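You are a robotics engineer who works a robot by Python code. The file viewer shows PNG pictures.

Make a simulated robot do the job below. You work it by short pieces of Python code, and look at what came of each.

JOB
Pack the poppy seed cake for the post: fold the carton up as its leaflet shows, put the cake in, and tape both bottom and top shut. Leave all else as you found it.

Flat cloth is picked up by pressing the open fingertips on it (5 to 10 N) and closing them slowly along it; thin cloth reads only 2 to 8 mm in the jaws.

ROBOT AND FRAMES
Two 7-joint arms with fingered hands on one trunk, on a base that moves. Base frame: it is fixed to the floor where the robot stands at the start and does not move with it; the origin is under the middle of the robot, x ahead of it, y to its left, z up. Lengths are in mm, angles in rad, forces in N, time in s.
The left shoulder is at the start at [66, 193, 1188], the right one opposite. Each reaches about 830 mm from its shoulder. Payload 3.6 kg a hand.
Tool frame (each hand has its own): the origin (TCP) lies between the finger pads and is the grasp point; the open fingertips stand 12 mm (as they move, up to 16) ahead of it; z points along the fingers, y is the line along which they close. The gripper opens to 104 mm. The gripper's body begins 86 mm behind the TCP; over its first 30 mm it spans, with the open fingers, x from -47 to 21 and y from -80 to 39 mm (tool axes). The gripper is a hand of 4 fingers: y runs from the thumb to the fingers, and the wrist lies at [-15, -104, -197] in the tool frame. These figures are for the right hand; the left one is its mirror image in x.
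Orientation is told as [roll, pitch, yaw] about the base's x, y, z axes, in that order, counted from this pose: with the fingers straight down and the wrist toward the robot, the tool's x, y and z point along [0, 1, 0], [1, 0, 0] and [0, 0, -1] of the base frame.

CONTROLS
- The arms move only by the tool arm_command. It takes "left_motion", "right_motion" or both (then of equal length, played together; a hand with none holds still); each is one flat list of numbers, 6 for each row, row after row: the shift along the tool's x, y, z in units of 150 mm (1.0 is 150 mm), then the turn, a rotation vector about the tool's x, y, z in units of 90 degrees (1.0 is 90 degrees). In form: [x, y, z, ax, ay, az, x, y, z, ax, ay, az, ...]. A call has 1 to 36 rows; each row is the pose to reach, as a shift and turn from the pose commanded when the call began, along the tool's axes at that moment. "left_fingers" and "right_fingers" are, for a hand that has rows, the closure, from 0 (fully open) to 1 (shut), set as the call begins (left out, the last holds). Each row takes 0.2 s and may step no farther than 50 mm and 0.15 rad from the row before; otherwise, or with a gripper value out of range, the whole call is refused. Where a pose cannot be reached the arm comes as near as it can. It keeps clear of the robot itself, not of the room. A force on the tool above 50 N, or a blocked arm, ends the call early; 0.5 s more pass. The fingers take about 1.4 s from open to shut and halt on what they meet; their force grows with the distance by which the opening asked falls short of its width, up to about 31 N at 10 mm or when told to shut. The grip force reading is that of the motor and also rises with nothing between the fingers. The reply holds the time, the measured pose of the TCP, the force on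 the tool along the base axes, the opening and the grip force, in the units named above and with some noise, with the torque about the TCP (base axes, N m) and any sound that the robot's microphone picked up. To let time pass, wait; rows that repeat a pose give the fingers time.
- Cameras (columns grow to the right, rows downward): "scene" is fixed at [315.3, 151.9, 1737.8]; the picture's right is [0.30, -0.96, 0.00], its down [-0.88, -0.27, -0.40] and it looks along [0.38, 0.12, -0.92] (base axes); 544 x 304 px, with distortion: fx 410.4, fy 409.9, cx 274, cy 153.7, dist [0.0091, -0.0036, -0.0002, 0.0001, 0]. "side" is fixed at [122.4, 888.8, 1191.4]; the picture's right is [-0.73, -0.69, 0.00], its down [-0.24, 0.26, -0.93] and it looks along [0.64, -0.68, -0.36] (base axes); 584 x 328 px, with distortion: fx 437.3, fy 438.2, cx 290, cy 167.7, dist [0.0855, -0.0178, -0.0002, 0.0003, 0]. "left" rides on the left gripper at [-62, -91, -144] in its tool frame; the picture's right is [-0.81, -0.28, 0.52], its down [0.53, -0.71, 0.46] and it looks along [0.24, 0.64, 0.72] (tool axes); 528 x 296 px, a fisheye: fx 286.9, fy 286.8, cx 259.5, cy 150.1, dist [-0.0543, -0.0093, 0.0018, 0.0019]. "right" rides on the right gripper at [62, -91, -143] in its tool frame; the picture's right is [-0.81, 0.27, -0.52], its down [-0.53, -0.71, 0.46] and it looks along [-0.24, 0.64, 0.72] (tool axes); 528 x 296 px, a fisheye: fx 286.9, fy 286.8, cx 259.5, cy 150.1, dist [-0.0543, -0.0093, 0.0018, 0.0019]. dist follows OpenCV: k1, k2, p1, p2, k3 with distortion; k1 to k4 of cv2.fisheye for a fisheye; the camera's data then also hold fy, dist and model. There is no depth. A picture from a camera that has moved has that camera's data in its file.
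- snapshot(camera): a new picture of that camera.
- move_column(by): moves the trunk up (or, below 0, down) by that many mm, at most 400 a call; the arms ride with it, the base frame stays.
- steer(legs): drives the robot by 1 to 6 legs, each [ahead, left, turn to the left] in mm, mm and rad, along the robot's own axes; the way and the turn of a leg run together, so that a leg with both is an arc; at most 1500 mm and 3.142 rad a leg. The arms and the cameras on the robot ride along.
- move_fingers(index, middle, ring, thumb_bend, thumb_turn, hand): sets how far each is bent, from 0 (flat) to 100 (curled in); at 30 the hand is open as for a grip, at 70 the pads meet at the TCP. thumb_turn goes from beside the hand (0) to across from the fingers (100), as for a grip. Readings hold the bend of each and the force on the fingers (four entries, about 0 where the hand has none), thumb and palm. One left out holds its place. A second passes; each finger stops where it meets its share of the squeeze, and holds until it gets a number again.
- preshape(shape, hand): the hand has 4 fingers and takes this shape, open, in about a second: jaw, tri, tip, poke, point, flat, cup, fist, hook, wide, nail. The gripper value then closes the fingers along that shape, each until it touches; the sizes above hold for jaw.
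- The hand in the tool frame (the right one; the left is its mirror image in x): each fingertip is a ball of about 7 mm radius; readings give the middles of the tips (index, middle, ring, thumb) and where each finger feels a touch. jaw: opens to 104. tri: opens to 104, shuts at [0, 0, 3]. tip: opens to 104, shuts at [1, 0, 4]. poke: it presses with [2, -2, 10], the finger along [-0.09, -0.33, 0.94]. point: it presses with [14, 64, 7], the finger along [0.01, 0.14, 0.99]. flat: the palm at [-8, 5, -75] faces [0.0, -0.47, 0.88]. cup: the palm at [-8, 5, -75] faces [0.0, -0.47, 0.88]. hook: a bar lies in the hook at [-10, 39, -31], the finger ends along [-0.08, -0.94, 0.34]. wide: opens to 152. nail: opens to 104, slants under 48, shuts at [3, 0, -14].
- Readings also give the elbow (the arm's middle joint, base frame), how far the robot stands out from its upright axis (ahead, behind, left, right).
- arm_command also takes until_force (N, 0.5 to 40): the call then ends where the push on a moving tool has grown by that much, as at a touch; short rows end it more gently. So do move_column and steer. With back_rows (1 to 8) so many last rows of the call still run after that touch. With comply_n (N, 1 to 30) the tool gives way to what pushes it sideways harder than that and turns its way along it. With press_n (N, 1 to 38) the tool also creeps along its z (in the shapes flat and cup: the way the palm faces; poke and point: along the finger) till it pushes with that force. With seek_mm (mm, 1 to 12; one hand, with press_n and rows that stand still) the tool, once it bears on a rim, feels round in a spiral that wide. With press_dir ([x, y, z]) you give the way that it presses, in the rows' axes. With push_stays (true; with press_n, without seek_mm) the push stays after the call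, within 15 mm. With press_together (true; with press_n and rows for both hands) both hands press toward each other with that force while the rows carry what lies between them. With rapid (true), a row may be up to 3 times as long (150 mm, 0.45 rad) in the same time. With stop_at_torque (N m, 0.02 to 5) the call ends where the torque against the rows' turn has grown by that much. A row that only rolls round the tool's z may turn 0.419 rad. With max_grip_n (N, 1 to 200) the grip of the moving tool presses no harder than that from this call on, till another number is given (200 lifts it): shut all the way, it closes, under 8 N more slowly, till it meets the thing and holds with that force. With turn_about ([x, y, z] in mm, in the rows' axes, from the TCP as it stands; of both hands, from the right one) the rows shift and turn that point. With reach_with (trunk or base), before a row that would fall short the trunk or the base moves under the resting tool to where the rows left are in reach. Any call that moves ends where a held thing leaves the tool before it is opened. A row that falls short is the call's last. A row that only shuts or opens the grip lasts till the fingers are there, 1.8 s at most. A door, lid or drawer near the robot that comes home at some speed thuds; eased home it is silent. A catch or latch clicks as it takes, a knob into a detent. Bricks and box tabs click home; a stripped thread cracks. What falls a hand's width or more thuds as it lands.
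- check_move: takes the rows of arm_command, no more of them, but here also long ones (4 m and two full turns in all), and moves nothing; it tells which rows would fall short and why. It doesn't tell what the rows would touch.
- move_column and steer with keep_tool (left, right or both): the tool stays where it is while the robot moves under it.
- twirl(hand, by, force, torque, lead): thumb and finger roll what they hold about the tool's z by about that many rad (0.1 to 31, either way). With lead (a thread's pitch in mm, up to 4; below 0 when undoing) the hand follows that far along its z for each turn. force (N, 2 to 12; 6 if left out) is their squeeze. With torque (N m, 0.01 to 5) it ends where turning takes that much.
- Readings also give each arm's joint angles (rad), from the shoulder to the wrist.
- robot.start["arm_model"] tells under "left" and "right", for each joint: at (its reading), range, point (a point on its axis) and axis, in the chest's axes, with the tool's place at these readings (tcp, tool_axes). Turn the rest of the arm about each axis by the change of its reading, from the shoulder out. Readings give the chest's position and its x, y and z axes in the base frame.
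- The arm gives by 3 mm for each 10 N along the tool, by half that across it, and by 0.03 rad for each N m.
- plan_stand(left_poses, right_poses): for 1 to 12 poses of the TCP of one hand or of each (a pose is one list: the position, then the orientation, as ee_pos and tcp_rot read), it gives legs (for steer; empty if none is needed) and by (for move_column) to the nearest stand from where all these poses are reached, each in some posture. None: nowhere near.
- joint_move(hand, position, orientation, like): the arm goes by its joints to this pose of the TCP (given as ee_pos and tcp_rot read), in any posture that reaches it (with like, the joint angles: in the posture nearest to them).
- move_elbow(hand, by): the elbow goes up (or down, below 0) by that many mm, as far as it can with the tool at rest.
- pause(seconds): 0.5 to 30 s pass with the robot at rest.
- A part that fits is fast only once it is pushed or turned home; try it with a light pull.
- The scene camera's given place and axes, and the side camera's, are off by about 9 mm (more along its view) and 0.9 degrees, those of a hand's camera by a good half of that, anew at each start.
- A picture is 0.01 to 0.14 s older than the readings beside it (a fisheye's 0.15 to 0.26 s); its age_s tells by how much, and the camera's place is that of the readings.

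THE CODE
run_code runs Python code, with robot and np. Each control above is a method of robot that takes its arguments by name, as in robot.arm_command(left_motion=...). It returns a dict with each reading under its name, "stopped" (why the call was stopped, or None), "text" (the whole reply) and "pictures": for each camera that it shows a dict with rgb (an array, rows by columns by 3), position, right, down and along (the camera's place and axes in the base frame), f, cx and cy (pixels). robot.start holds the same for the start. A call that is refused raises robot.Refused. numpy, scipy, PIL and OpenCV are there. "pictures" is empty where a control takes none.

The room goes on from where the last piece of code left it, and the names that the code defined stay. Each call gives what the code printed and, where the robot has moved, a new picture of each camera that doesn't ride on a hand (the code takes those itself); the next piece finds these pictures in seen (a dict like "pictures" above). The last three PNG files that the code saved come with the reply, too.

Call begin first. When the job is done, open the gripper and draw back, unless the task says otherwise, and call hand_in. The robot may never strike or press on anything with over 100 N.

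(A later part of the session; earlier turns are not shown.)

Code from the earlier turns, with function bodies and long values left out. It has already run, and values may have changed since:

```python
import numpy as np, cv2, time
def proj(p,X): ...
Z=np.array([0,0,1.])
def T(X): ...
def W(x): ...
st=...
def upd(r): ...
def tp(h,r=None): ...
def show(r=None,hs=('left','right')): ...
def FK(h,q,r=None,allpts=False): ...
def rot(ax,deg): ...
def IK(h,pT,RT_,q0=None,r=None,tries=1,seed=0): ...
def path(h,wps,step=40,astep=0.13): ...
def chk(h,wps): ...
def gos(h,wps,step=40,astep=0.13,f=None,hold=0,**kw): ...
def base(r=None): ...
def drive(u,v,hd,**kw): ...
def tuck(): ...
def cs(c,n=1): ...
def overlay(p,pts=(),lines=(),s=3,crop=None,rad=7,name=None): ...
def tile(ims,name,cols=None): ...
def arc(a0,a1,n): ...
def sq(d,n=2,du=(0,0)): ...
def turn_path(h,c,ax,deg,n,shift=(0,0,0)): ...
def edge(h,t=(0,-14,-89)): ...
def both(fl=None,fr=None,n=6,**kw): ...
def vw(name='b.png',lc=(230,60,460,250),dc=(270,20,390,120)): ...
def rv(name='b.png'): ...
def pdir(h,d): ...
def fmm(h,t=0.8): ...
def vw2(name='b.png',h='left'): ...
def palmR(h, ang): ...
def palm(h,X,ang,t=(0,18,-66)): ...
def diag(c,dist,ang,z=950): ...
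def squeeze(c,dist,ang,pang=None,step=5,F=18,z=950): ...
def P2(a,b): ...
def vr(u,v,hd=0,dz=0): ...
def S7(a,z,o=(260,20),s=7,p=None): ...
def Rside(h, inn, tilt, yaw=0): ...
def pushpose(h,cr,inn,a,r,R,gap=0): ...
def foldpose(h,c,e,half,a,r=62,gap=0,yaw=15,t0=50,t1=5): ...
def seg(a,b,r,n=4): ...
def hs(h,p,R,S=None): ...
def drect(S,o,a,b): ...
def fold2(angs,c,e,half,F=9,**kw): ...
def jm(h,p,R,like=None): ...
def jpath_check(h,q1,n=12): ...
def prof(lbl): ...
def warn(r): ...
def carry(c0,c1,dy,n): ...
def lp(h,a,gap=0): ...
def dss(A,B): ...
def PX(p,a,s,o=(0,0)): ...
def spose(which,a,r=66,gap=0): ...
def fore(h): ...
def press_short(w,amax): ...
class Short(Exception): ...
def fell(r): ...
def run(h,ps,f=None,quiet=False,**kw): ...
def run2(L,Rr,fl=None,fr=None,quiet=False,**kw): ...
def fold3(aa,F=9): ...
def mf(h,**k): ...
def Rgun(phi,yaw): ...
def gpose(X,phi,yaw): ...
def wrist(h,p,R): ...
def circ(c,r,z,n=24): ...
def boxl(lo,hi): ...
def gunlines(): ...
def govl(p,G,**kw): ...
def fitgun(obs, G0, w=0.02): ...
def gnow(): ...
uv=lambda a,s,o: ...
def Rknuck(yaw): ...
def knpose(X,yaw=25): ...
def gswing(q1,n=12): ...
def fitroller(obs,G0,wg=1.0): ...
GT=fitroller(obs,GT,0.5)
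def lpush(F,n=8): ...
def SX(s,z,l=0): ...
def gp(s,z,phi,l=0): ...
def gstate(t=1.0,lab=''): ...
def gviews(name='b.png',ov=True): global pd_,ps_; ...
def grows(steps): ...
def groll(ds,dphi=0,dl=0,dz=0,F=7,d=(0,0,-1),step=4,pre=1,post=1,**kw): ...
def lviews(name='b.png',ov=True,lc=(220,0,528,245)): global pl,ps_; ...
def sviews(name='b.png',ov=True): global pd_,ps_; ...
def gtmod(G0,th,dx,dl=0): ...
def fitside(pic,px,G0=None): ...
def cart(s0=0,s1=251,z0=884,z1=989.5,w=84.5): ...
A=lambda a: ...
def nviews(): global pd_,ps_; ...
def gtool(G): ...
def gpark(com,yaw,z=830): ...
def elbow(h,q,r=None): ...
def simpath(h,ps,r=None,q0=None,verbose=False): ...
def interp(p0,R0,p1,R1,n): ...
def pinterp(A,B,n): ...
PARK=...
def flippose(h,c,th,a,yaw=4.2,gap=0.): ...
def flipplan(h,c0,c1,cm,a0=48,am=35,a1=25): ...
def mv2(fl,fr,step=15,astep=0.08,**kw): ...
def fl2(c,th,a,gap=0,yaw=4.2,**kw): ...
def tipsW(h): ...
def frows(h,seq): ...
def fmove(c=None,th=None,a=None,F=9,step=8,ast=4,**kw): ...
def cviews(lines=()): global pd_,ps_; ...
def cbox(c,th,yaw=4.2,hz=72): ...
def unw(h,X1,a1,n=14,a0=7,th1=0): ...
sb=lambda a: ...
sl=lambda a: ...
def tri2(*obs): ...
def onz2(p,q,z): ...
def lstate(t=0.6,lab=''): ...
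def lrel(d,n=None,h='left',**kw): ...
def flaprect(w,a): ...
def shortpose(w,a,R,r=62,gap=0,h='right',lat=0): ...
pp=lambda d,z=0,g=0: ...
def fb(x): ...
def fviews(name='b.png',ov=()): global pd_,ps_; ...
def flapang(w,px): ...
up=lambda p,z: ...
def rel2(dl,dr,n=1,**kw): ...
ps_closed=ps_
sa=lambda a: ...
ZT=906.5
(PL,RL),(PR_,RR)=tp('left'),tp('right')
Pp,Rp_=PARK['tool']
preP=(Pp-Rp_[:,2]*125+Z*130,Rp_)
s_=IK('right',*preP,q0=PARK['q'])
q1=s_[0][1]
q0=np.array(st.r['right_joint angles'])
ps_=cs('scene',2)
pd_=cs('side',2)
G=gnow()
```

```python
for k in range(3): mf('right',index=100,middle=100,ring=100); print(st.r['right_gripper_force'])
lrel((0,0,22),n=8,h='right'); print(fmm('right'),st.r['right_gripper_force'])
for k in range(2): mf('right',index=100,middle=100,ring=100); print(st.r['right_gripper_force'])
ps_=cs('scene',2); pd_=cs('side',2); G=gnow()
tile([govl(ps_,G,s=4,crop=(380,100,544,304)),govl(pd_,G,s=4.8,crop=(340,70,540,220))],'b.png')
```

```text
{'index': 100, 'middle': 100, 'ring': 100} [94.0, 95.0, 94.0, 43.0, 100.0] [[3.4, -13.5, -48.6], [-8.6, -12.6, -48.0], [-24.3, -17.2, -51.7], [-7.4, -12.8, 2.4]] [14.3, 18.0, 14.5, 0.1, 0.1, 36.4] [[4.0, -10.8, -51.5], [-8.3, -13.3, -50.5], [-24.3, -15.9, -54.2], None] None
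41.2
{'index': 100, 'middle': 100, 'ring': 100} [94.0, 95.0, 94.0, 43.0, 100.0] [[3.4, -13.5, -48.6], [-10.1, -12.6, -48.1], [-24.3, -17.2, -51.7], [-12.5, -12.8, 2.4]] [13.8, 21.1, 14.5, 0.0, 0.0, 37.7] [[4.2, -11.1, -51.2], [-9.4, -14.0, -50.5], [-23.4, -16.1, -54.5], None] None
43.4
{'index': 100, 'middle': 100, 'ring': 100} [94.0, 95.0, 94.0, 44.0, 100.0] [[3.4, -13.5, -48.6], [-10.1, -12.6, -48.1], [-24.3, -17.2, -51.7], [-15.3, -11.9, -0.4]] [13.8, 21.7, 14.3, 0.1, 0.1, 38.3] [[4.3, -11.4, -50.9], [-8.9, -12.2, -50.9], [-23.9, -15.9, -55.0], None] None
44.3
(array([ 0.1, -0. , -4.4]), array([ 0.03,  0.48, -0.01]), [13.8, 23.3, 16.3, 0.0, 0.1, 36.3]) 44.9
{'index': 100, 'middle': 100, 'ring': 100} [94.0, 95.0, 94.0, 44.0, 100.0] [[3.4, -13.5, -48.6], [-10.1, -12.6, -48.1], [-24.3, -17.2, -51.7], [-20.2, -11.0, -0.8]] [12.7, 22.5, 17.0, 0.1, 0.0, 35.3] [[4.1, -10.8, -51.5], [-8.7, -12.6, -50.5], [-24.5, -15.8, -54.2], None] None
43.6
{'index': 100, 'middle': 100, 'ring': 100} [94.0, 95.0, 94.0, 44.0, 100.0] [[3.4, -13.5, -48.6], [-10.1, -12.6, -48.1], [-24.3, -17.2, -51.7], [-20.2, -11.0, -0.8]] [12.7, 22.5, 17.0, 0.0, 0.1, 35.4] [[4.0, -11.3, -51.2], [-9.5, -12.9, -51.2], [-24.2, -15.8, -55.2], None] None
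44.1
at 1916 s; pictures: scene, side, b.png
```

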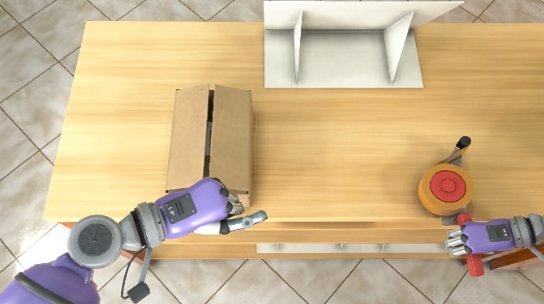

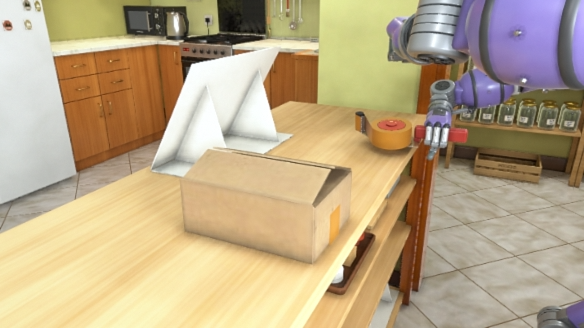

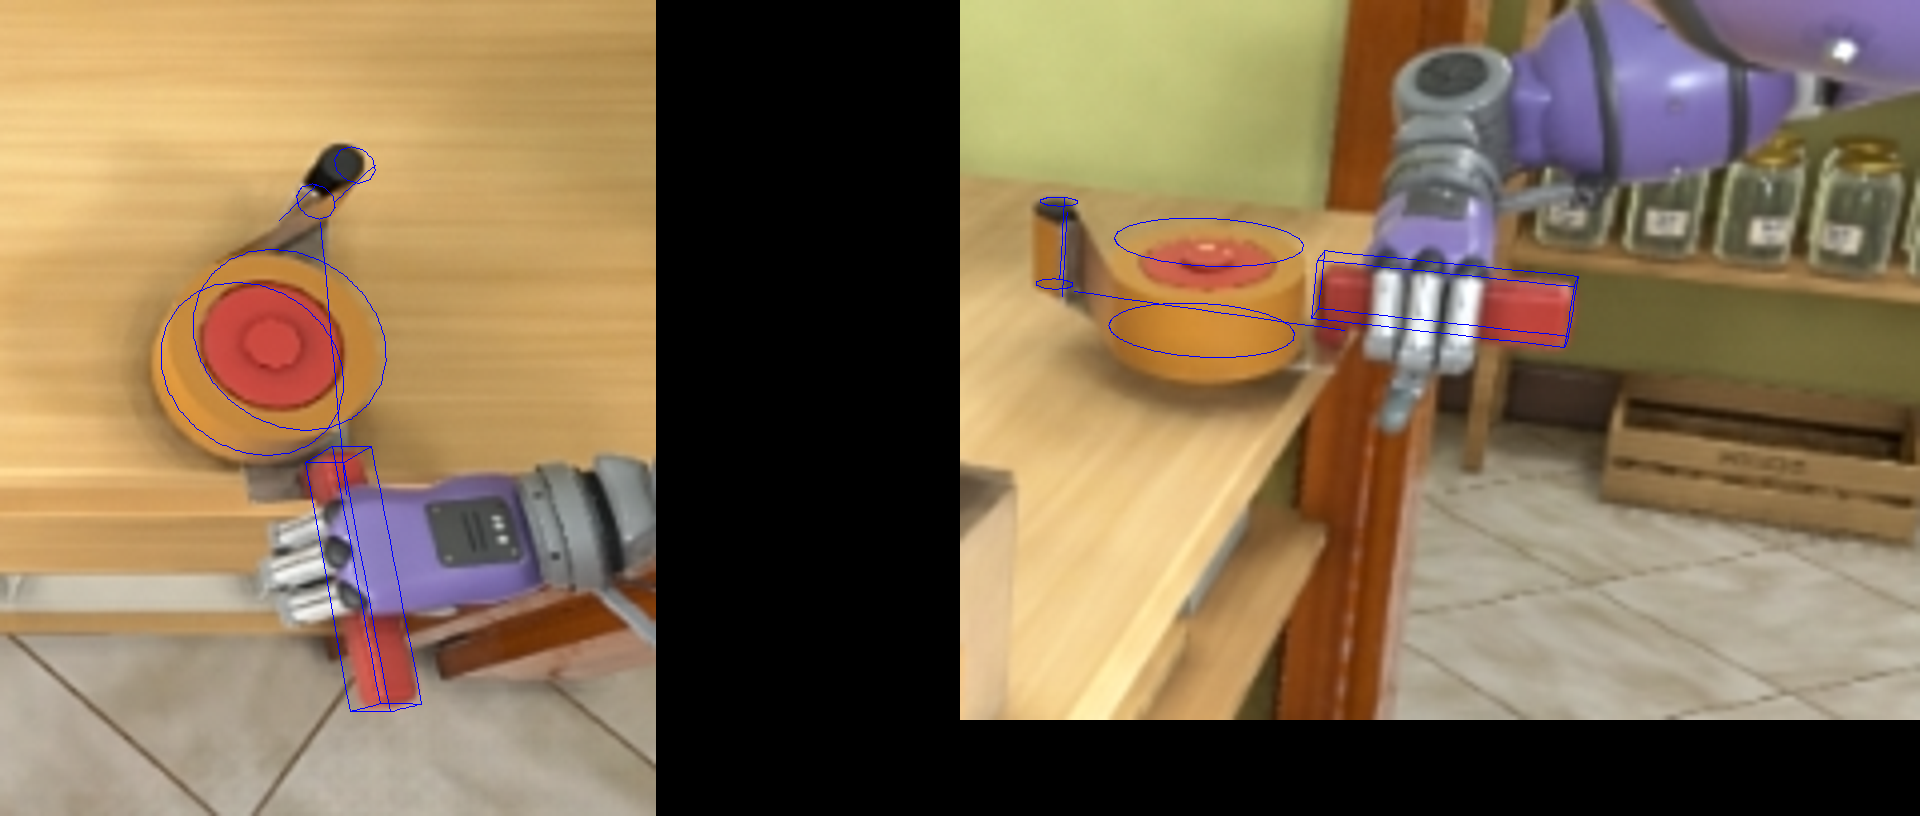

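```python
GT.update(dict(R=GT['R']@rot([1,0,0],6),p=GT['p']+GT['R']@[0,27,0]-GT['R']@rot([1,0,0],6)@[0,27,0]))
P,R=tp('right'); gos('right',[(P+Z*190,R)],step=15)
YAW=0.75; S0=np.array([854.7,171.0,0]); dS=-(rot(Z,YAW)@[1.,0,0]); lS=rot(Z,YAW)@[0,1.,0]
A1=gpose((720,-260,985),45,0); A2=gpose((720,-200,1010),90,0)
o=simpath('right',pinterp(tp('right'),A1,8)+pinterp(A1,A2,6),verbose=True)
for bu_,bv_,hd_,dz_ in ((171,160,0,30),(171,140,0,30),(180,150,0,0)):
    rr=vr(bu_,bv_,hd_,dz_); st_=[gp(-25,1000,90),gp(-14,858,90),gp(-12,918,90),gp(120,918,85),gp(245,918,80),gp(264,905,45),gp(263,897,7),gp(263,855,7),gp(262,858,58)]
    o2=simpath('right',st_,r=rr,q0=[1.25,0.066,-0.604,1.185,0.689,-0.461,1.531]); print(bu_,bv_,dz_)
    for e,q,el_ in o2: print('  ',round(e,1),q.round(2),el_.round())
```

```text
right T [ 506.8 -359.6  988.2] x [-1.   -0.06  0.02] y [-0.04  0.89  0.45] z [-0.05  0.44 -0.89] F [-0.1 -0.5 -4.1] M [-0.    0.46  0.03] gap 37.9 gf 43.6 ff [12.6, 22.6, 17.4, 0.1, 0.0, 35.2] q [ 1.21  1.23 -0.62  1.73 -0.75  1.39  1.86]
  > right_touch: [[4.0, -11.3, -50.4], [-9.2, -13.0, -50.9], [-24.0, -16.6, -54.9], -]
0.0 [ 1.16  1.2  -0.58  1.69 -0.59  1.32  1.89] [ 258. -607. 1071.]
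0.0 [ 1.09  1.16 -0.53  1.69 -0.44  1.21  1.91] [ 257. -603. 1058.]
0.0 [ 1.01  1.12 -0.47  1.73 -0.3   1.07  1.91] [ 253. -598. 1042.]
0.0 [ 0.92  1.06 -0.41  1.8  -0.18  0.9   1.91] [ 250. -588. 1019.]
0.0 [ 0.84  0.95 -0.34  1.89 -0.09  0.71  1.89] [ 248. -570.  988.]
0.0 [ 0.79  0.79 -0.28  1.98 -0.03  0.51  1.86] [ 249. -538.  949.]
0.0 [ 0.76  0.57 -0.24  2.07 -0.01  0.29  1.8 ] [ 254. -484.  907.]
0.0 [ 0.75  0.28 -0.22  2.13 -0.05  0.09  1.74] [ 260. -403.  873.]
0.0 [ 0.85  0.28 -0.26  2.12 -0.02 -0.1   1.76] [ 287. -403.  883.]
0.0 [ 0.96  0.28 -0.3   2.09  0.03 -0.3   1.78] [ 317. -400.  898.]
0.0 [ 1.07  0.26 -0.33  2.03  0.08 -0.48  1.8 ] [ 347. -394.  917.]
0.0 [ 1.2   0.24 -0.36  1.96  0.14 -0.64  1.82] [ 376. -386.  941.]
0.0 [ 1.33  0.2  -0.38  1.85  0.2  -0.79  1.83] [ 404. -375.  969.]
0.0 [ 1.46  0.16 -0.39  1.71  0.26 -0.91  1.83] [ 428. -362. 1001.]
171 160 30
   0.0 [ 1.54 -0.11 -0.36  1.22  0.12 -0.6   1.73] [ 525.   12. 1056.]
   0.0 [ 1.28 -0.11 -0.37  1.19  0.04 -0.32  1.71] [480.  10. 986.]
   0.0 [ 1.35 -0.11 -0.36  1.28  0.06 -0.47  1.71] [ 494.   11. 1004.]
   0.0 [ 0.94 -0.1  -0.43  1.97 -0.11 -0.71  1.7 ] [398.  10. 919.]
   0.0 [ 0.55 -0.09 -0.61  2.43 -0.34 -0.75  1.66] [284.  11. 881.]
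   0.0 [-0.04  0.03 -0.62  2.32 -0.35  0.52  1.3 ] [102. -26. 909.]
   0.0 [ 0.12  0.1  -0.59  1.69 -0.39  1.57  0.96] [151. -48. 889.]
   0.0 [ 0.18  0.08 -0.59  1.5  -0.38  1.7   0.92] [166. -41. 885.]
   0.0 [ 0.03  0.02 -0.6   2.31 -0.13  0.26  1.2 ] [124. -23. 899.]
171 140 30
   0.0 [ 1.56 -0.16 -0.36  1.17  0.06 -0.58  1.75] [ 524.    7. 1060.]
   0.0 [ 1.29 -0.16 -0.36  1.15 -0.03 -0.31  1.73] [480.   7. 990.]
   0.0 [ 1.36 -0.16 -0.36  1.23 -0.   -0.46  1.73] [ 494.    7. 1008.]
   0.0 [ 0.94 -0.15 -0.45  1.94 -0.17 -0.7   1.71] [397.   7. 921.]
   0.0 [ 0.55 -0.14 -0.66  2.39 -0.41 -0.73  1.67] [283.   7. 883.]
   0.0 [-0.04 -0.02 -0.66  2.28 -0.4   0.52  1.28] [104. -29. 910.]
   0.0 [ 0.14  0.06 -0.62  1.66 -0.42  1.56  0.94] [155. -55. 888.]
   0.0 [ 0.19  0.03 -0.61  1.46 -0.41  1.69  0.89] [171. -48. 884.]
   0.0 [ 0.04 -0.03 -0.64  2.27 -0.17  0.26  1.18] [125. -26. 900.]
180 150 0
   0.0 [ 1.6  -0.12 -0.38  1.24  0.09 -0.67  1.78] [ 540.    5. 1040.]
   0.0 [ 1.3  -0.12 -0.39  1.27 -0.01 -0.42  1.77] [492.   3. 961.]
   0.0 [ 1.39 -0.12 -0.39  1.33  0.03 -0.56  1.77] [509.   4. 983.]
   0.0 [ 1.01 -0.1  -0.47  2.01 -0.16 -0.81  1.76] [425.   2. 900.]
   0.0 [ 0.67 -0.1  -0.69  2.47 -0.41 -0.91  1.73] [326.   5. 857.]
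   0.0 [-0.05  0.   -0.69  2.4  -0.43  0.42  1.3 ] [109. -26. 881.]
   0.0 [ 0.09  0.1  -0.62  1.81 -0.41  1.47  0.96] [149. -59. 863.]
   0.0 [ 0.13  0.09 -0.62  1.63 -0.4   1.6   0.92] [161. -54. 859.]
   0.0 [ 0.03 -0.02 -0.67  2.39 -0.18  0.16  1.17] [131. -19. 871.]
at 1919 s; pictures: scene, side
```

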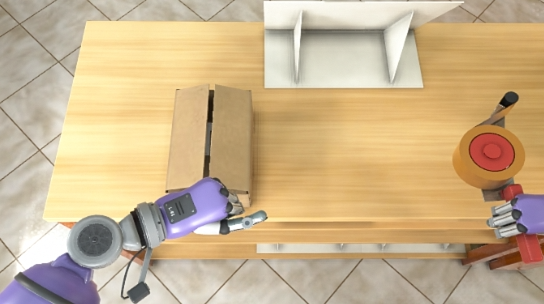

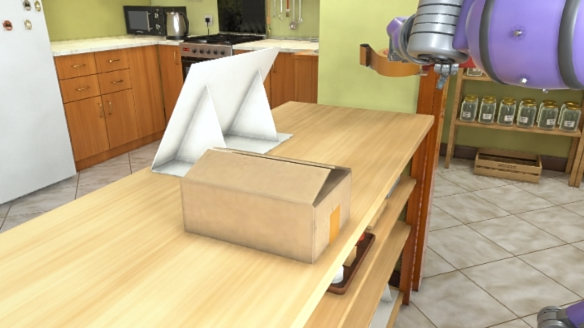

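```python
import inspect
r=upd(robot.pause(seconds=0.5)); show(); print(base(), T(st.r['chest position']))
print(GT, gnow())
a=cs('scene',2); b=cs('side',2)
tile([overlay(a,s=1.8),overlay(b,s=1.7)],'a.png')
```

```text
left T [ 523.5   81.2 1076. ] x [ 0.9   0.43 -0.  ] y [ 0.34 -0.7   0.63] z [ 0.27 -0.57 -0.78] F [-0.1  0.  -0.3] M [ 0.06  0.   -0.02] gap 0.0 gf 31.2 ff [0.1, 0.0, 0.0, 0.0, 0.0, 0.0] q [ 0.91  1.65 -0.44  2.07  2.88 -0.68 -1.36]
right T [ 507.2 -359.6  987.8] x [-1.   -0.06  0.02] y [-0.05  0.89  0.45] z [-0.05  0.44 -0.89] F [-0.5  0.5 -4.3] M [0.02 0.44 0.01] gap 37.9 gf 44.0 ff [12.7, 22.6, 17.4, 0.0, 0.0, 35.1] q [ 1.21  1.23 -0.62  1.73 -0.75  1.39  1.86]
  > right_touch: [[4.3, -11.1, -50.1], [-9.5, -12.9, -51.0], [-23.9, -15.6, -55.1], -]
(array([  86.189, -128.891]), 0.00029999999999996696) [ 142.292 -129.9   1168.   ]
{'p': array([-229.55 ,  -30.272,  -90.447]), 'R': array([[ 0.998, -0.057, -0.014],
       [ 0.04 ,  0.839, -0.543],
       [ 0.043,  0.542,  0.839]])} (array([ 741.714, -412.896, 1050.459]), array([[-1.   , -0.006,  0.001],
       [-0.006,  0.994, -0.111],
       [ 0.   , -0.111, -0.994]]))
at 1919 s; pictures: scene, side, a.png
```

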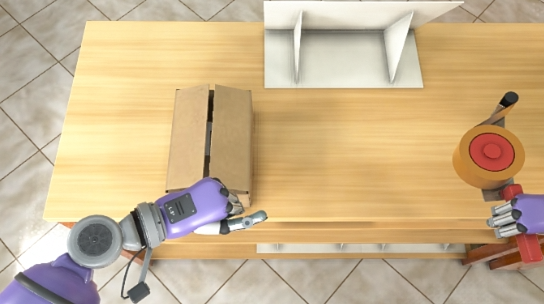

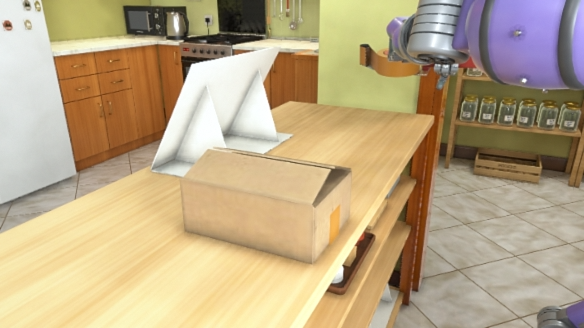

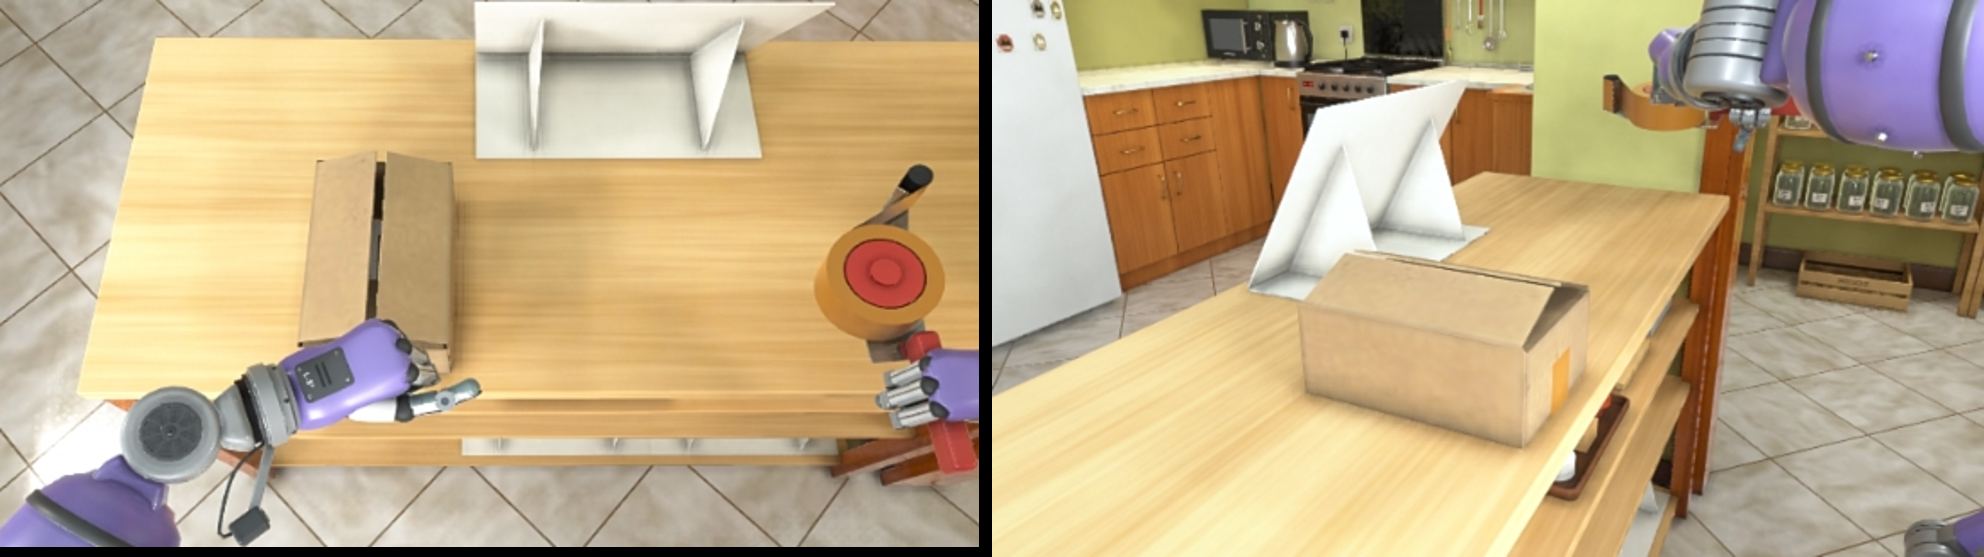

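```python
mf('right',index=100,middle=100,ring=100)
A1=gpose((720,-260,985),45,0); A2=gpose((720,-200,1010),90,0)
print(A1[0].round(),A2[0].round())
print(chk('right',[A1,A2]))
ps=path('right',[A1,A2],step=20,astep=0.08); print(len(ps))
o=simpath('right',ps[::3]+[ps[-1]],verbose=True)
for p,R in ps[::3]:
    X=p+R@GT['p']; Rg=R@GT['R']
    print(X.round(), (X+Rg@[104,55,0]).round(), (X+Rg@[295,27,0]).round())
```

```text
{'index': 100, 'middle': 100, 'ring': 100} [94.0, 95.0, 94.0, 44.0, 100.0] [[3.4, -13.5, -48.6], [-9.3, -12.6, -48.1], [-24.3, -17.2, -51.7], [-20.2, -11.0, -0.8]] [12.7, 22.5, 17.2, 0.0, 0.0, 35.0] [[3.7, -11.2, -51.1], [-9.0, -12.7, -50.7], [-24.5, -15.7, -54.5], None] None
[ 598. -204. 1194.] [ 781. -144. 1244.]
['every row is in reach']
33
0.0 [ 1.2   1.21 -0.61  1.7  -0.69  1.37  1.87] [ 258. -609. 1078.]
0.0 [ 1.14  1.18 -0.56  1.68 -0.53  1.28  1.89] [ 258. -605. 1066.]
0.0 [ 1.06  1.15 -0.51  1.7  -0.38  1.15  1.91] [ 256. -601. 1051.]
0.0 [ 0.96  1.09 -0.44  1.76 -0.24  0.99  1.91] [ 252. -594. 1031.]
0.0 [ 0.87  1.   -0.37  1.84 -0.13  0.81  1.9 ] [ 249. -580. 1004.]
0.0 [ 0.81  0.86 -0.3   1.94 -0.05  0.6   1.87] [ 249. -554.  967.]
0.0 [ 0.77  0.66 -0.26  2.03 -0.01  0.38  1.83] [ 252. -508.  923.]
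0.0 [ 0.75  0.39 -0.23  2.11 -0.03  0.16  1.76] [ 258. -435.  883.]
0.0 [ 0.87  0.28 -0.27  2.11 -0.02 -0.14  1.78] [ 293. -403.  886.]
0.0 [ 1.07  0.26 -0.33  2.03  0.07 -0.48  1.81] [ 347. -395.  917.]
0.0 [ 1.3   0.21 -0.37  1.88  0.18 -0.76  1.83] [ 399. -378.  963.]
0.0 [ 1.46  0.16 -0.39  1.71  0.26 -0.91  1.83] [ 428. -362. 1001.]
[ 745. -417. 1049.] [ 643. -360. 1050.] [ 451. -383. 1056.]
[ 753. -424. 1042.] [ 657. -360. 1063.] [ 465. -370. 1080.]
[ 756. -423. 1030.] [ 668. -358. 1072.] [ 477. -356. 1103.]
[ 755. -413. 1016.] [ 676. -351. 1077.] [ 489. -341. 1125.]
[ 750. -393. 1003.] [ 681. -339. 1081.] [ 500. -325. 1146.]
[ 742. -363.  991.] [ 684. -322. 1085.] [ 510. -307. 1166.]
[ 733. -324.  984.] [ 685. -299. 1089.] [ 519. -288. 1186.]
[ 723. -277.  984.] [ 685. -271. 1095.] [ 528. -267. 1206.]
[ 723. -248.  978.] [ 706. -248. 1095.] [ 571. -248. 1233.]
[ 723. -230.  979.] [ 734. -230. 1096.] [ 635. -230. 1262.]
[ 721. -212.  993.] [ 759. -212. 1105.] [ 701. -212. 1289.]
at 1920 s; pictures: scene, side
```

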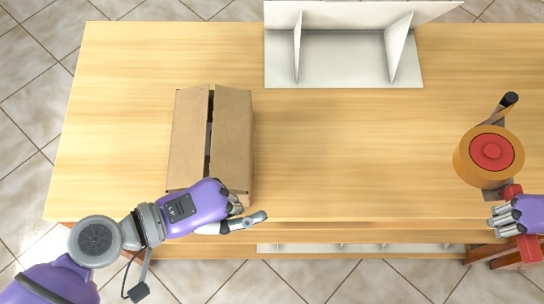

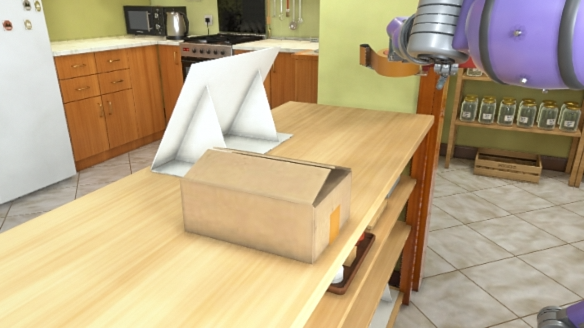

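```python
run('right',ps)
gstate(0.6)
a=cs('scene',2); b=cs('side',2); G=gnow()
tile([govl(a,G,s=1.8),govl(b,G,s=1.7)],'a.png')
print(proj(a,W(G[0])),proj(b,W(G[0])))
```

```text
right T [ 781.2 -144.4 1245.6] x [-0.06 -0.02  1.  ] y [ 0.84 -0.54  0.04] z [0.54 0.84 0.05] F [-0.2 -0.4 -3.7] M [ 0.2  -0.06 -0.01] gap 37.7 gf 42.0 ff [14.7, 20.0, 13.4, 0.0, 0.0, 35.5] q [ 1.48  0.21 -0.44  1.72  0.25 -0.89  1.91]
  > right_touch: [[3.9, -9.6, -50.8], [-9.0, -12.7, -51.4], [-24.1, -15.5, -56.1], -]
 s 139.2 l -369.2 z 1010.7 phi 89.9 | along -0.2 up -0.1 (raw -0.4 -0.2 lat -0.1) Mroll 0.01 Myaw 0.01 | L [-0.4  0.  -0.2] gf 42.0
[[391.637 122.078]] [[344.893  79.703]]
at 1928 s; pictures: scene, side, a.png
```

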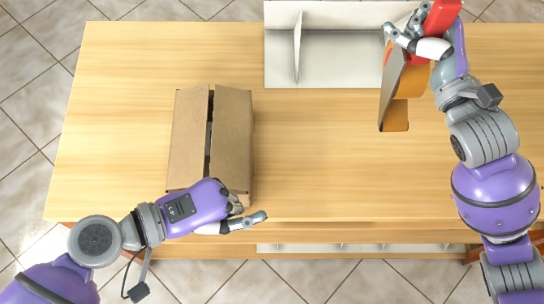

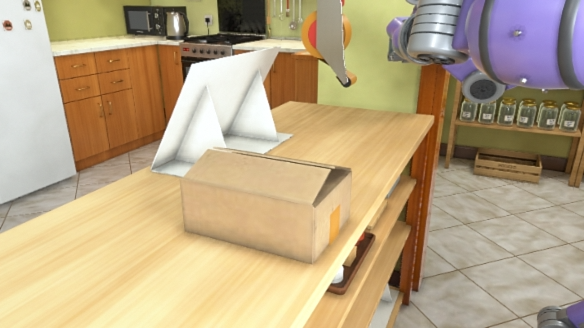

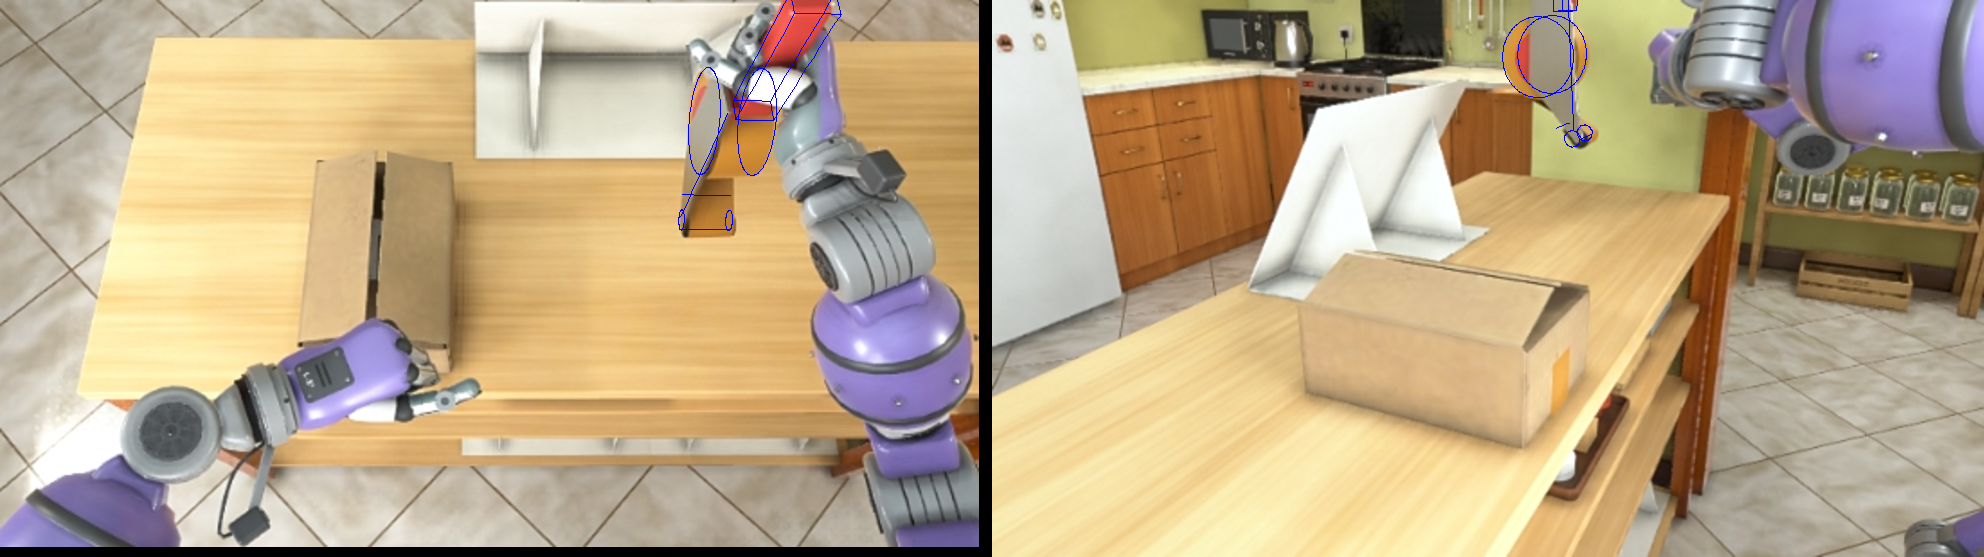

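```python
print(T(st.r['left_elbow']),T(st.r['right_elbow']), st.r.get('stands out'), [k for k in st.r.keys()])
rv=vr(171,150,0,30)
for s_,yw in ((110,35),(110,25),(110,45),(65,35),(65,25),(130,30)):
    P=knpose(SX(s_,ZT),yw)
    o=IK('left',*P,q0=st.r['left_joint angles'],r=rv)
    e,q=o[0]; print(s_,yw,P[0].round(),round(e,1),q.round(2),T(FK('left',q,r=rv,allpts=True)[2][3]).round())
q=st.r['right_joint angles']
seq=[gp(-25,1000,90),gp(-14,858,90),gp(-12,918,90),gp(45,918,88),gp(120,918,85),gp(215,918,80),gp(245,918,80),gp(264,905,45),gp(263,897,7),gp(263,855,7),gp(262,858,58)]
o=simpath('right',seq,r=rv,verbose=True)
for p,R in seq: print(p.round(), (p+R@np.array([-15,-104,-197])).round())
```

```text
[ 180.525  373.868 1181.4  ] [ 428.282 -376.003 1008.   ] [709.0, 260.0, 570.0, 312.0] ['stopped', 'text', 'time', 'left_ee_pos', 'left_tcp_rot', 'left_force', 'left_mean force', 'left_moment', 'left_finger_gap', 'left_gripper_force', 'left_shape', 'left_bend', 'left_finger forces', 'left_fingertips', 'left_joint angles', 'left_elbow', 'right_ee_pos', 'right_tcp_rot', 'right_force', 'right_mean force', 'right_moment', 'right_finger_gap', 'right_gripper_force', 'right_shape', 'right_bend', 'right_finger forces', 'right_fingertips', 'right_touch', 'right_joint angles', 'right_elbow', 'trunk travel left (down, up)', 'robot x, y, heading', 'stands out', 'chest position', 'chest axes', 'pictures']
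110 35 [741. 158. 878.] 0.0 [ 1.15  0.55 -0.8   1.68  1.11 -0.73 -0.32] [427. 488. 979.]
110 25 [739. 158. 878.] 0.0 [ 1.34  0.63 -1.03  1.56  1.55 -0.65 -0.64] [ 453.  505. 1021.]
110 45 [743. 157. 878.] 0.0 [ 1.08  0.52 -0.76  1.77  0.77 -0.76  0.  ] [415. 479. 964.]
65 35 [786. 158. 878.] 0.0 [ 1.33  0.53 -0.97  1.46  1.32 -0.63 -0.44] [ 463.  480. 1012.]
65 25 [784. 159. 878.] 0.0 [ 1.43  0.53 -1.06  1.32  1.71 -0.68 -0.83] [ 479.  479. 1032.]
130 30 [720. 158. 878.] 0.0 [ 1.18  0.62 -0.87  1.72  1.25 -0.7  -0.41] [426. 505. 992.]
0.0 [ 1.59 -0.05 -0.5   1.2   0.08 -0.58  1.92] [ 531.  -13. 1066.]
0.0 [ 1.3  -0.08 -0.45  1.17 -0.09 -0.32  1.91] [485.  -4. 991.]
0.0 [ 1.39 -0.07 -0.47  1.26 -0.02 -0.47  1.9 ] [ 501.  -10. 1011.]
0.0 [ 1.2  -0.04 -0.47  1.6  -0.1  -0.6   1.9 ] [464. -17. 967.]
0.0 [ 0.99 -0.03 -0.52  1.96 -0.21 -0.72  1.88] [412. -20. 925.]
0.0 [ 0.7  -0.02 -0.64  2.33 -0.4  -0.76  1.85] [328. -21. 888.]
0.0 [ 0.63 -0.02 -0.69  2.41 -0.46 -0.79  1.83] [305. -19. 882.]
0.0 [-0.06 -0.01 -0.62  2.3  -0.43  0.53  1.34] [ 99. -22. 912.]
0.0 [ 0.12  0.06 -0.58  1.67 -0.42  1.57  0.98] [149. -45. 890.]
0.0 [ 0.17  0.04 -0.57  1.48 -0.42  1.71  0.93] [165. -39. 886.]
0.0 [ 0.03 -0.01 -0.62  2.29 -0.18  0.26  1.22] [123. -23. 900.]
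[ 940.  228. 1234.] [ 749.  117. 1207.]
[ 929.  228. 1092.] [ 738.  117. 1065.]
[ 927.  228. 1152.] [ 736.  117. 1125.]
[ 862.  227. 1154.] [ 672.  116. 1120.]
[ 775.  226. 1157.] [ 586.  115. 1112.]
[ 659.  225. 1159.] [ 475.  114. 1099.]
[ 629.  224. 1159.] [ 445.  113. 1099.]
[ 468.  222. 1114.] [352. 112. 958.]
[366. 221. 986.] [371. 112. 791.]
[366. 221. 944.] [371. 112. 749.]
[ 520.  223. 1089.] [372. 112. 963.]
at 1928 s; pictures: none, as the robot has not moved
```

```python
r=upd(robot.move_elbow(hand='left',by=-120)); print(T(r['left_elbow']), r['stands out'], r['stopped'])
r=upd(robot.move_column(by=30)); print(T(r['chest position']), r['stopped'])
drive(86,150,0); print(base())
show()
a=cs('scene',2); b=cs('side',2); G=gnow()
tile([govl(a,G,s=1.8),govl(b,G,s=1.7)],'a.png')
```

```text
[ 179.247  374.472 1159.   ] [709.0, 262.0, 569.0, 312.0] None
[ 135.549 -131.061 1199.3  ] None
base (array([ 88.317, 143.209]), -0.0037000000000000366) None
(array([ 88.317, 143.209]), -0.0037000000000000366)
left T [ 523.4  356.7 1105.4] x [ 0.9   0.43 -0.  ] y [ 0.34 -0.7   0.63] z [ 0.27 -0.57 -0.78] F [-0.6 -0.3  0.8] M [0.   0.   0.02] gap 0.0 gf 31.3 ff [0.1, 0.1, 0.0, 0.0, 0.1, 0.1] q [ 1.21  1.59 -0.74  2.04  2.77 -0.7  -1.27]
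right T [ 780.9  131.  1275.6] x [-0.06 -0.02  1.  ] y [ 0.84 -0.55  0.04] z [0.54 0.84 0.05] F [-0.7  0.5 -4.1] M [ 0.24 -0.02 -0.02] gap 37.8 gf 41.2 ff [15.3, 19.8, 13.3, 0.0, 0.0, 35.0] q [ 1.35 -0.16 -0.07  1.69  0.22 -0.97  1.41]
  > right_touch: [[4.0, -9.7, -50.8], [-10.0, -13.8, -51.0], [-23.4, -16.5, -55.2], -]
at 1935 s; pictures: scene, side, a.png
```

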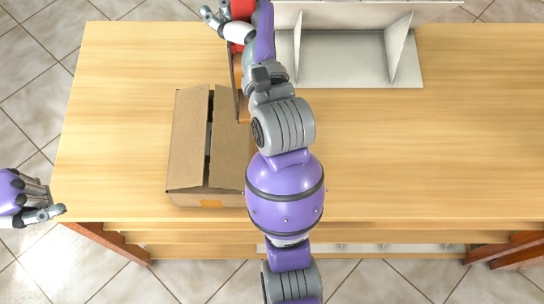

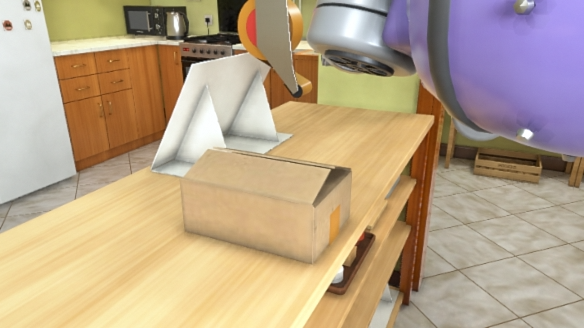

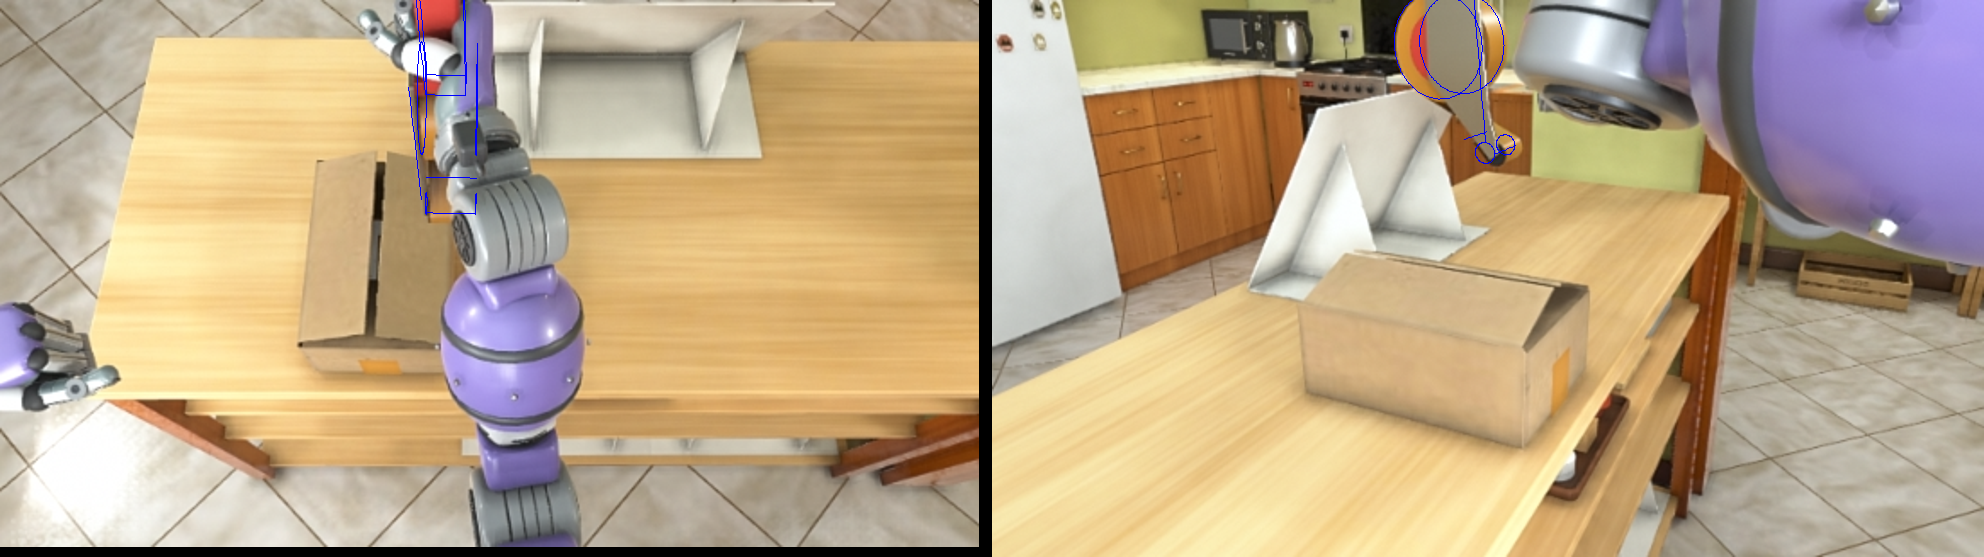

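```python
P=gp(135,1030,90); print(chk('right',[P]))
run('right',path('right',[P],step=20,astep=0.08),quiet=True)
drive(171,150,0); print(base())
show()
a=cs('scene',3); b=cs('side',3); G=gnow(); OBS=(a,b,tp('right'))
print(G[0],proj(a,W(G[0])),proj(b,W(G[0])))
tile([govl(a,G,s=1.8),govl(b,G,s=1.7)],'a.png')
```

```text
['every row is in reach']
base (array([166.309, 149.358]), -0.0037000000000000366) None
(array([166.309, 149.358]), -0.0037000000000000366)
left T [ 605.2  366.2 1106.3] x [ 0.9   0.43 -0.  ] y [ 0.34 -0.7   0.63] z [ 0.27 -0.57 -0.78] F [-0.1 -0.9  0.4] M [-0.    0.02 -0.01] gap 0.0 gf 31.6 ff [0.1, 0.1, 0.0, 0.0, 0.0, 0.0] q [ 1.21  1.59 -0.74  2.04  2.77 -0.7  -1.27]
right T [ 860.8  236.1 1263.4] x [-0.05 -0.01  1.  ] y [ 0.85 -0.53  0.04] z [0.52 0.85 0.04] F [-0.5  0.9 -3.8] M [ 0.21 -0.06  0.  ] gap 37.8 gf 41.7 ff [15.4, 19.7, 13.5, 0.0, 0.0, 34.9] q [ 1.41 -0.11 -0.41  1.57  0.03 -0.86  1.82]
  > right_touch: [[4.0, -10.0, -51.2], [-9.5, -12.8, -50.8], [-24.3, -16.2, -55.2], -]
[ 799.843  178.385 1029.419] [[200.159  79.57 ]] [[229.232 100.594]]
at 1938 s; pictures: scene, side, a.png
```

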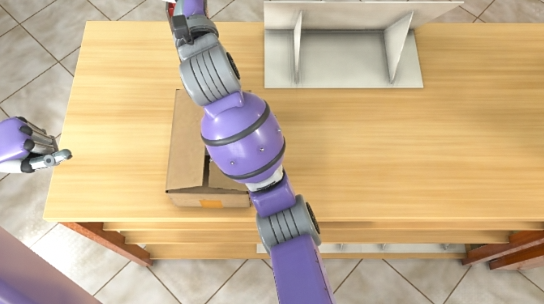

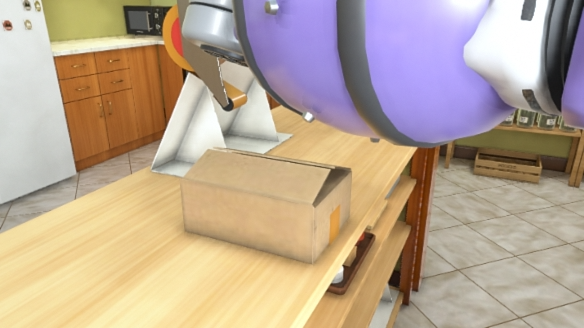

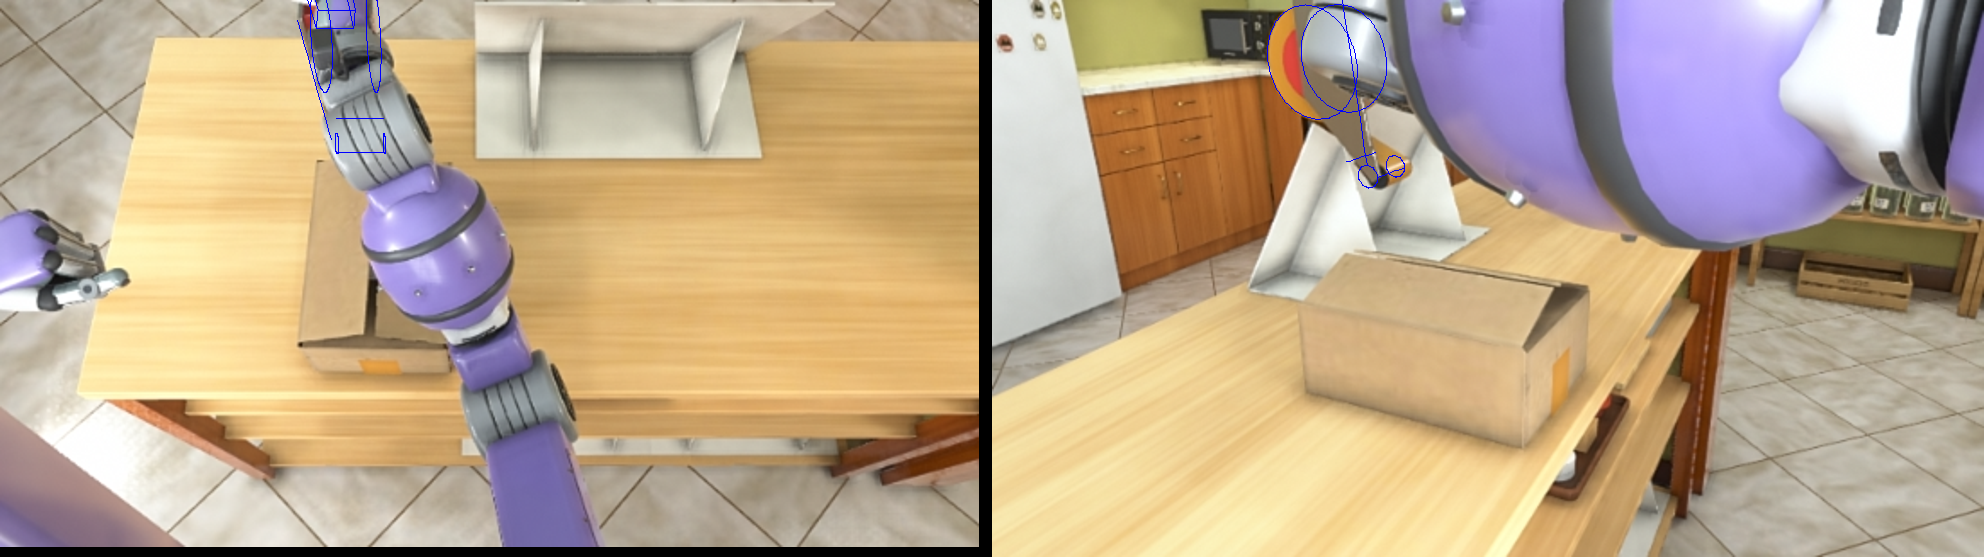

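```python
P1=gpose((760,-20,1020),90,YAW); P2=gpose((760,-20,950),90,YAW); print(chk('right',[P1,P2]))
ps=path('right',[P1,P2],step=20,astep=0.08); o=simpath('right',ps[::3],verbose=True)
run('right',ps,quiet=True)
gstate(0.6)
a=cs('scene',3); b=cs('side',3); G=gnow(); OBS=(a,b,tp('right'))
pa=proj(a,W(G[0]))[0]; pb=proj(b,W(G[0]))[0]; print(pa,pb)
ca=(int(pa[0])-40,int(pa[1])-60,int(pa[0])+40,int(pa[1])+20); cb=(int(pb[0])-45,int(pb[1])-60,int(pb[0])+35,int(pb[1])+20); print(ca,cb)
tile([govl(a,G,s=11,crop=ca),govl(b,G,s=11,crop=cb)],'a.png')
tile([overlay(a,s=11,crop=ca),overlay(b,s=11,crop=cb)],'b.png')
```

```text
['every row is in reach']
0.0 [ 1.39 -0.06 -0.4   1.63  0.07 -0.89  1.8 ] [ 503.   -7. 1025.]
0.0 [ 1.35  0.06 -0.35  1.75  0.2  -0.93  1.76] [ 496.  -48. 1012.]
0.0 [ 1.3   0.19 -0.28  1.84  0.34 -0.94  1.72] [ 486.  -90. 1004.]
0.0 [ 1.25  0.32 -0.2   1.9   0.49 -0.94  1.68] [ 470. -131.  999.]
0.0 [ 1.14  0.37 -0.17  1.92  0.54 -0.85  1.64] [ 445. -145.  979.]
 s 95.9 l -189.2 z 950.5 phi 89.9 | along -0.1 up 0.1 (raw 0.2 0.2 lat -0.0) Mroll -0.01 Myaw -0.02 | L [0.2 0.2 0. ] gf 41.7
[297.295 116.904] [297.494 120.373]
(257, 56, 337, 136) (252, 60, 332, 140)
at 1943 s; pictures: scene, side, a.png, b.png
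```

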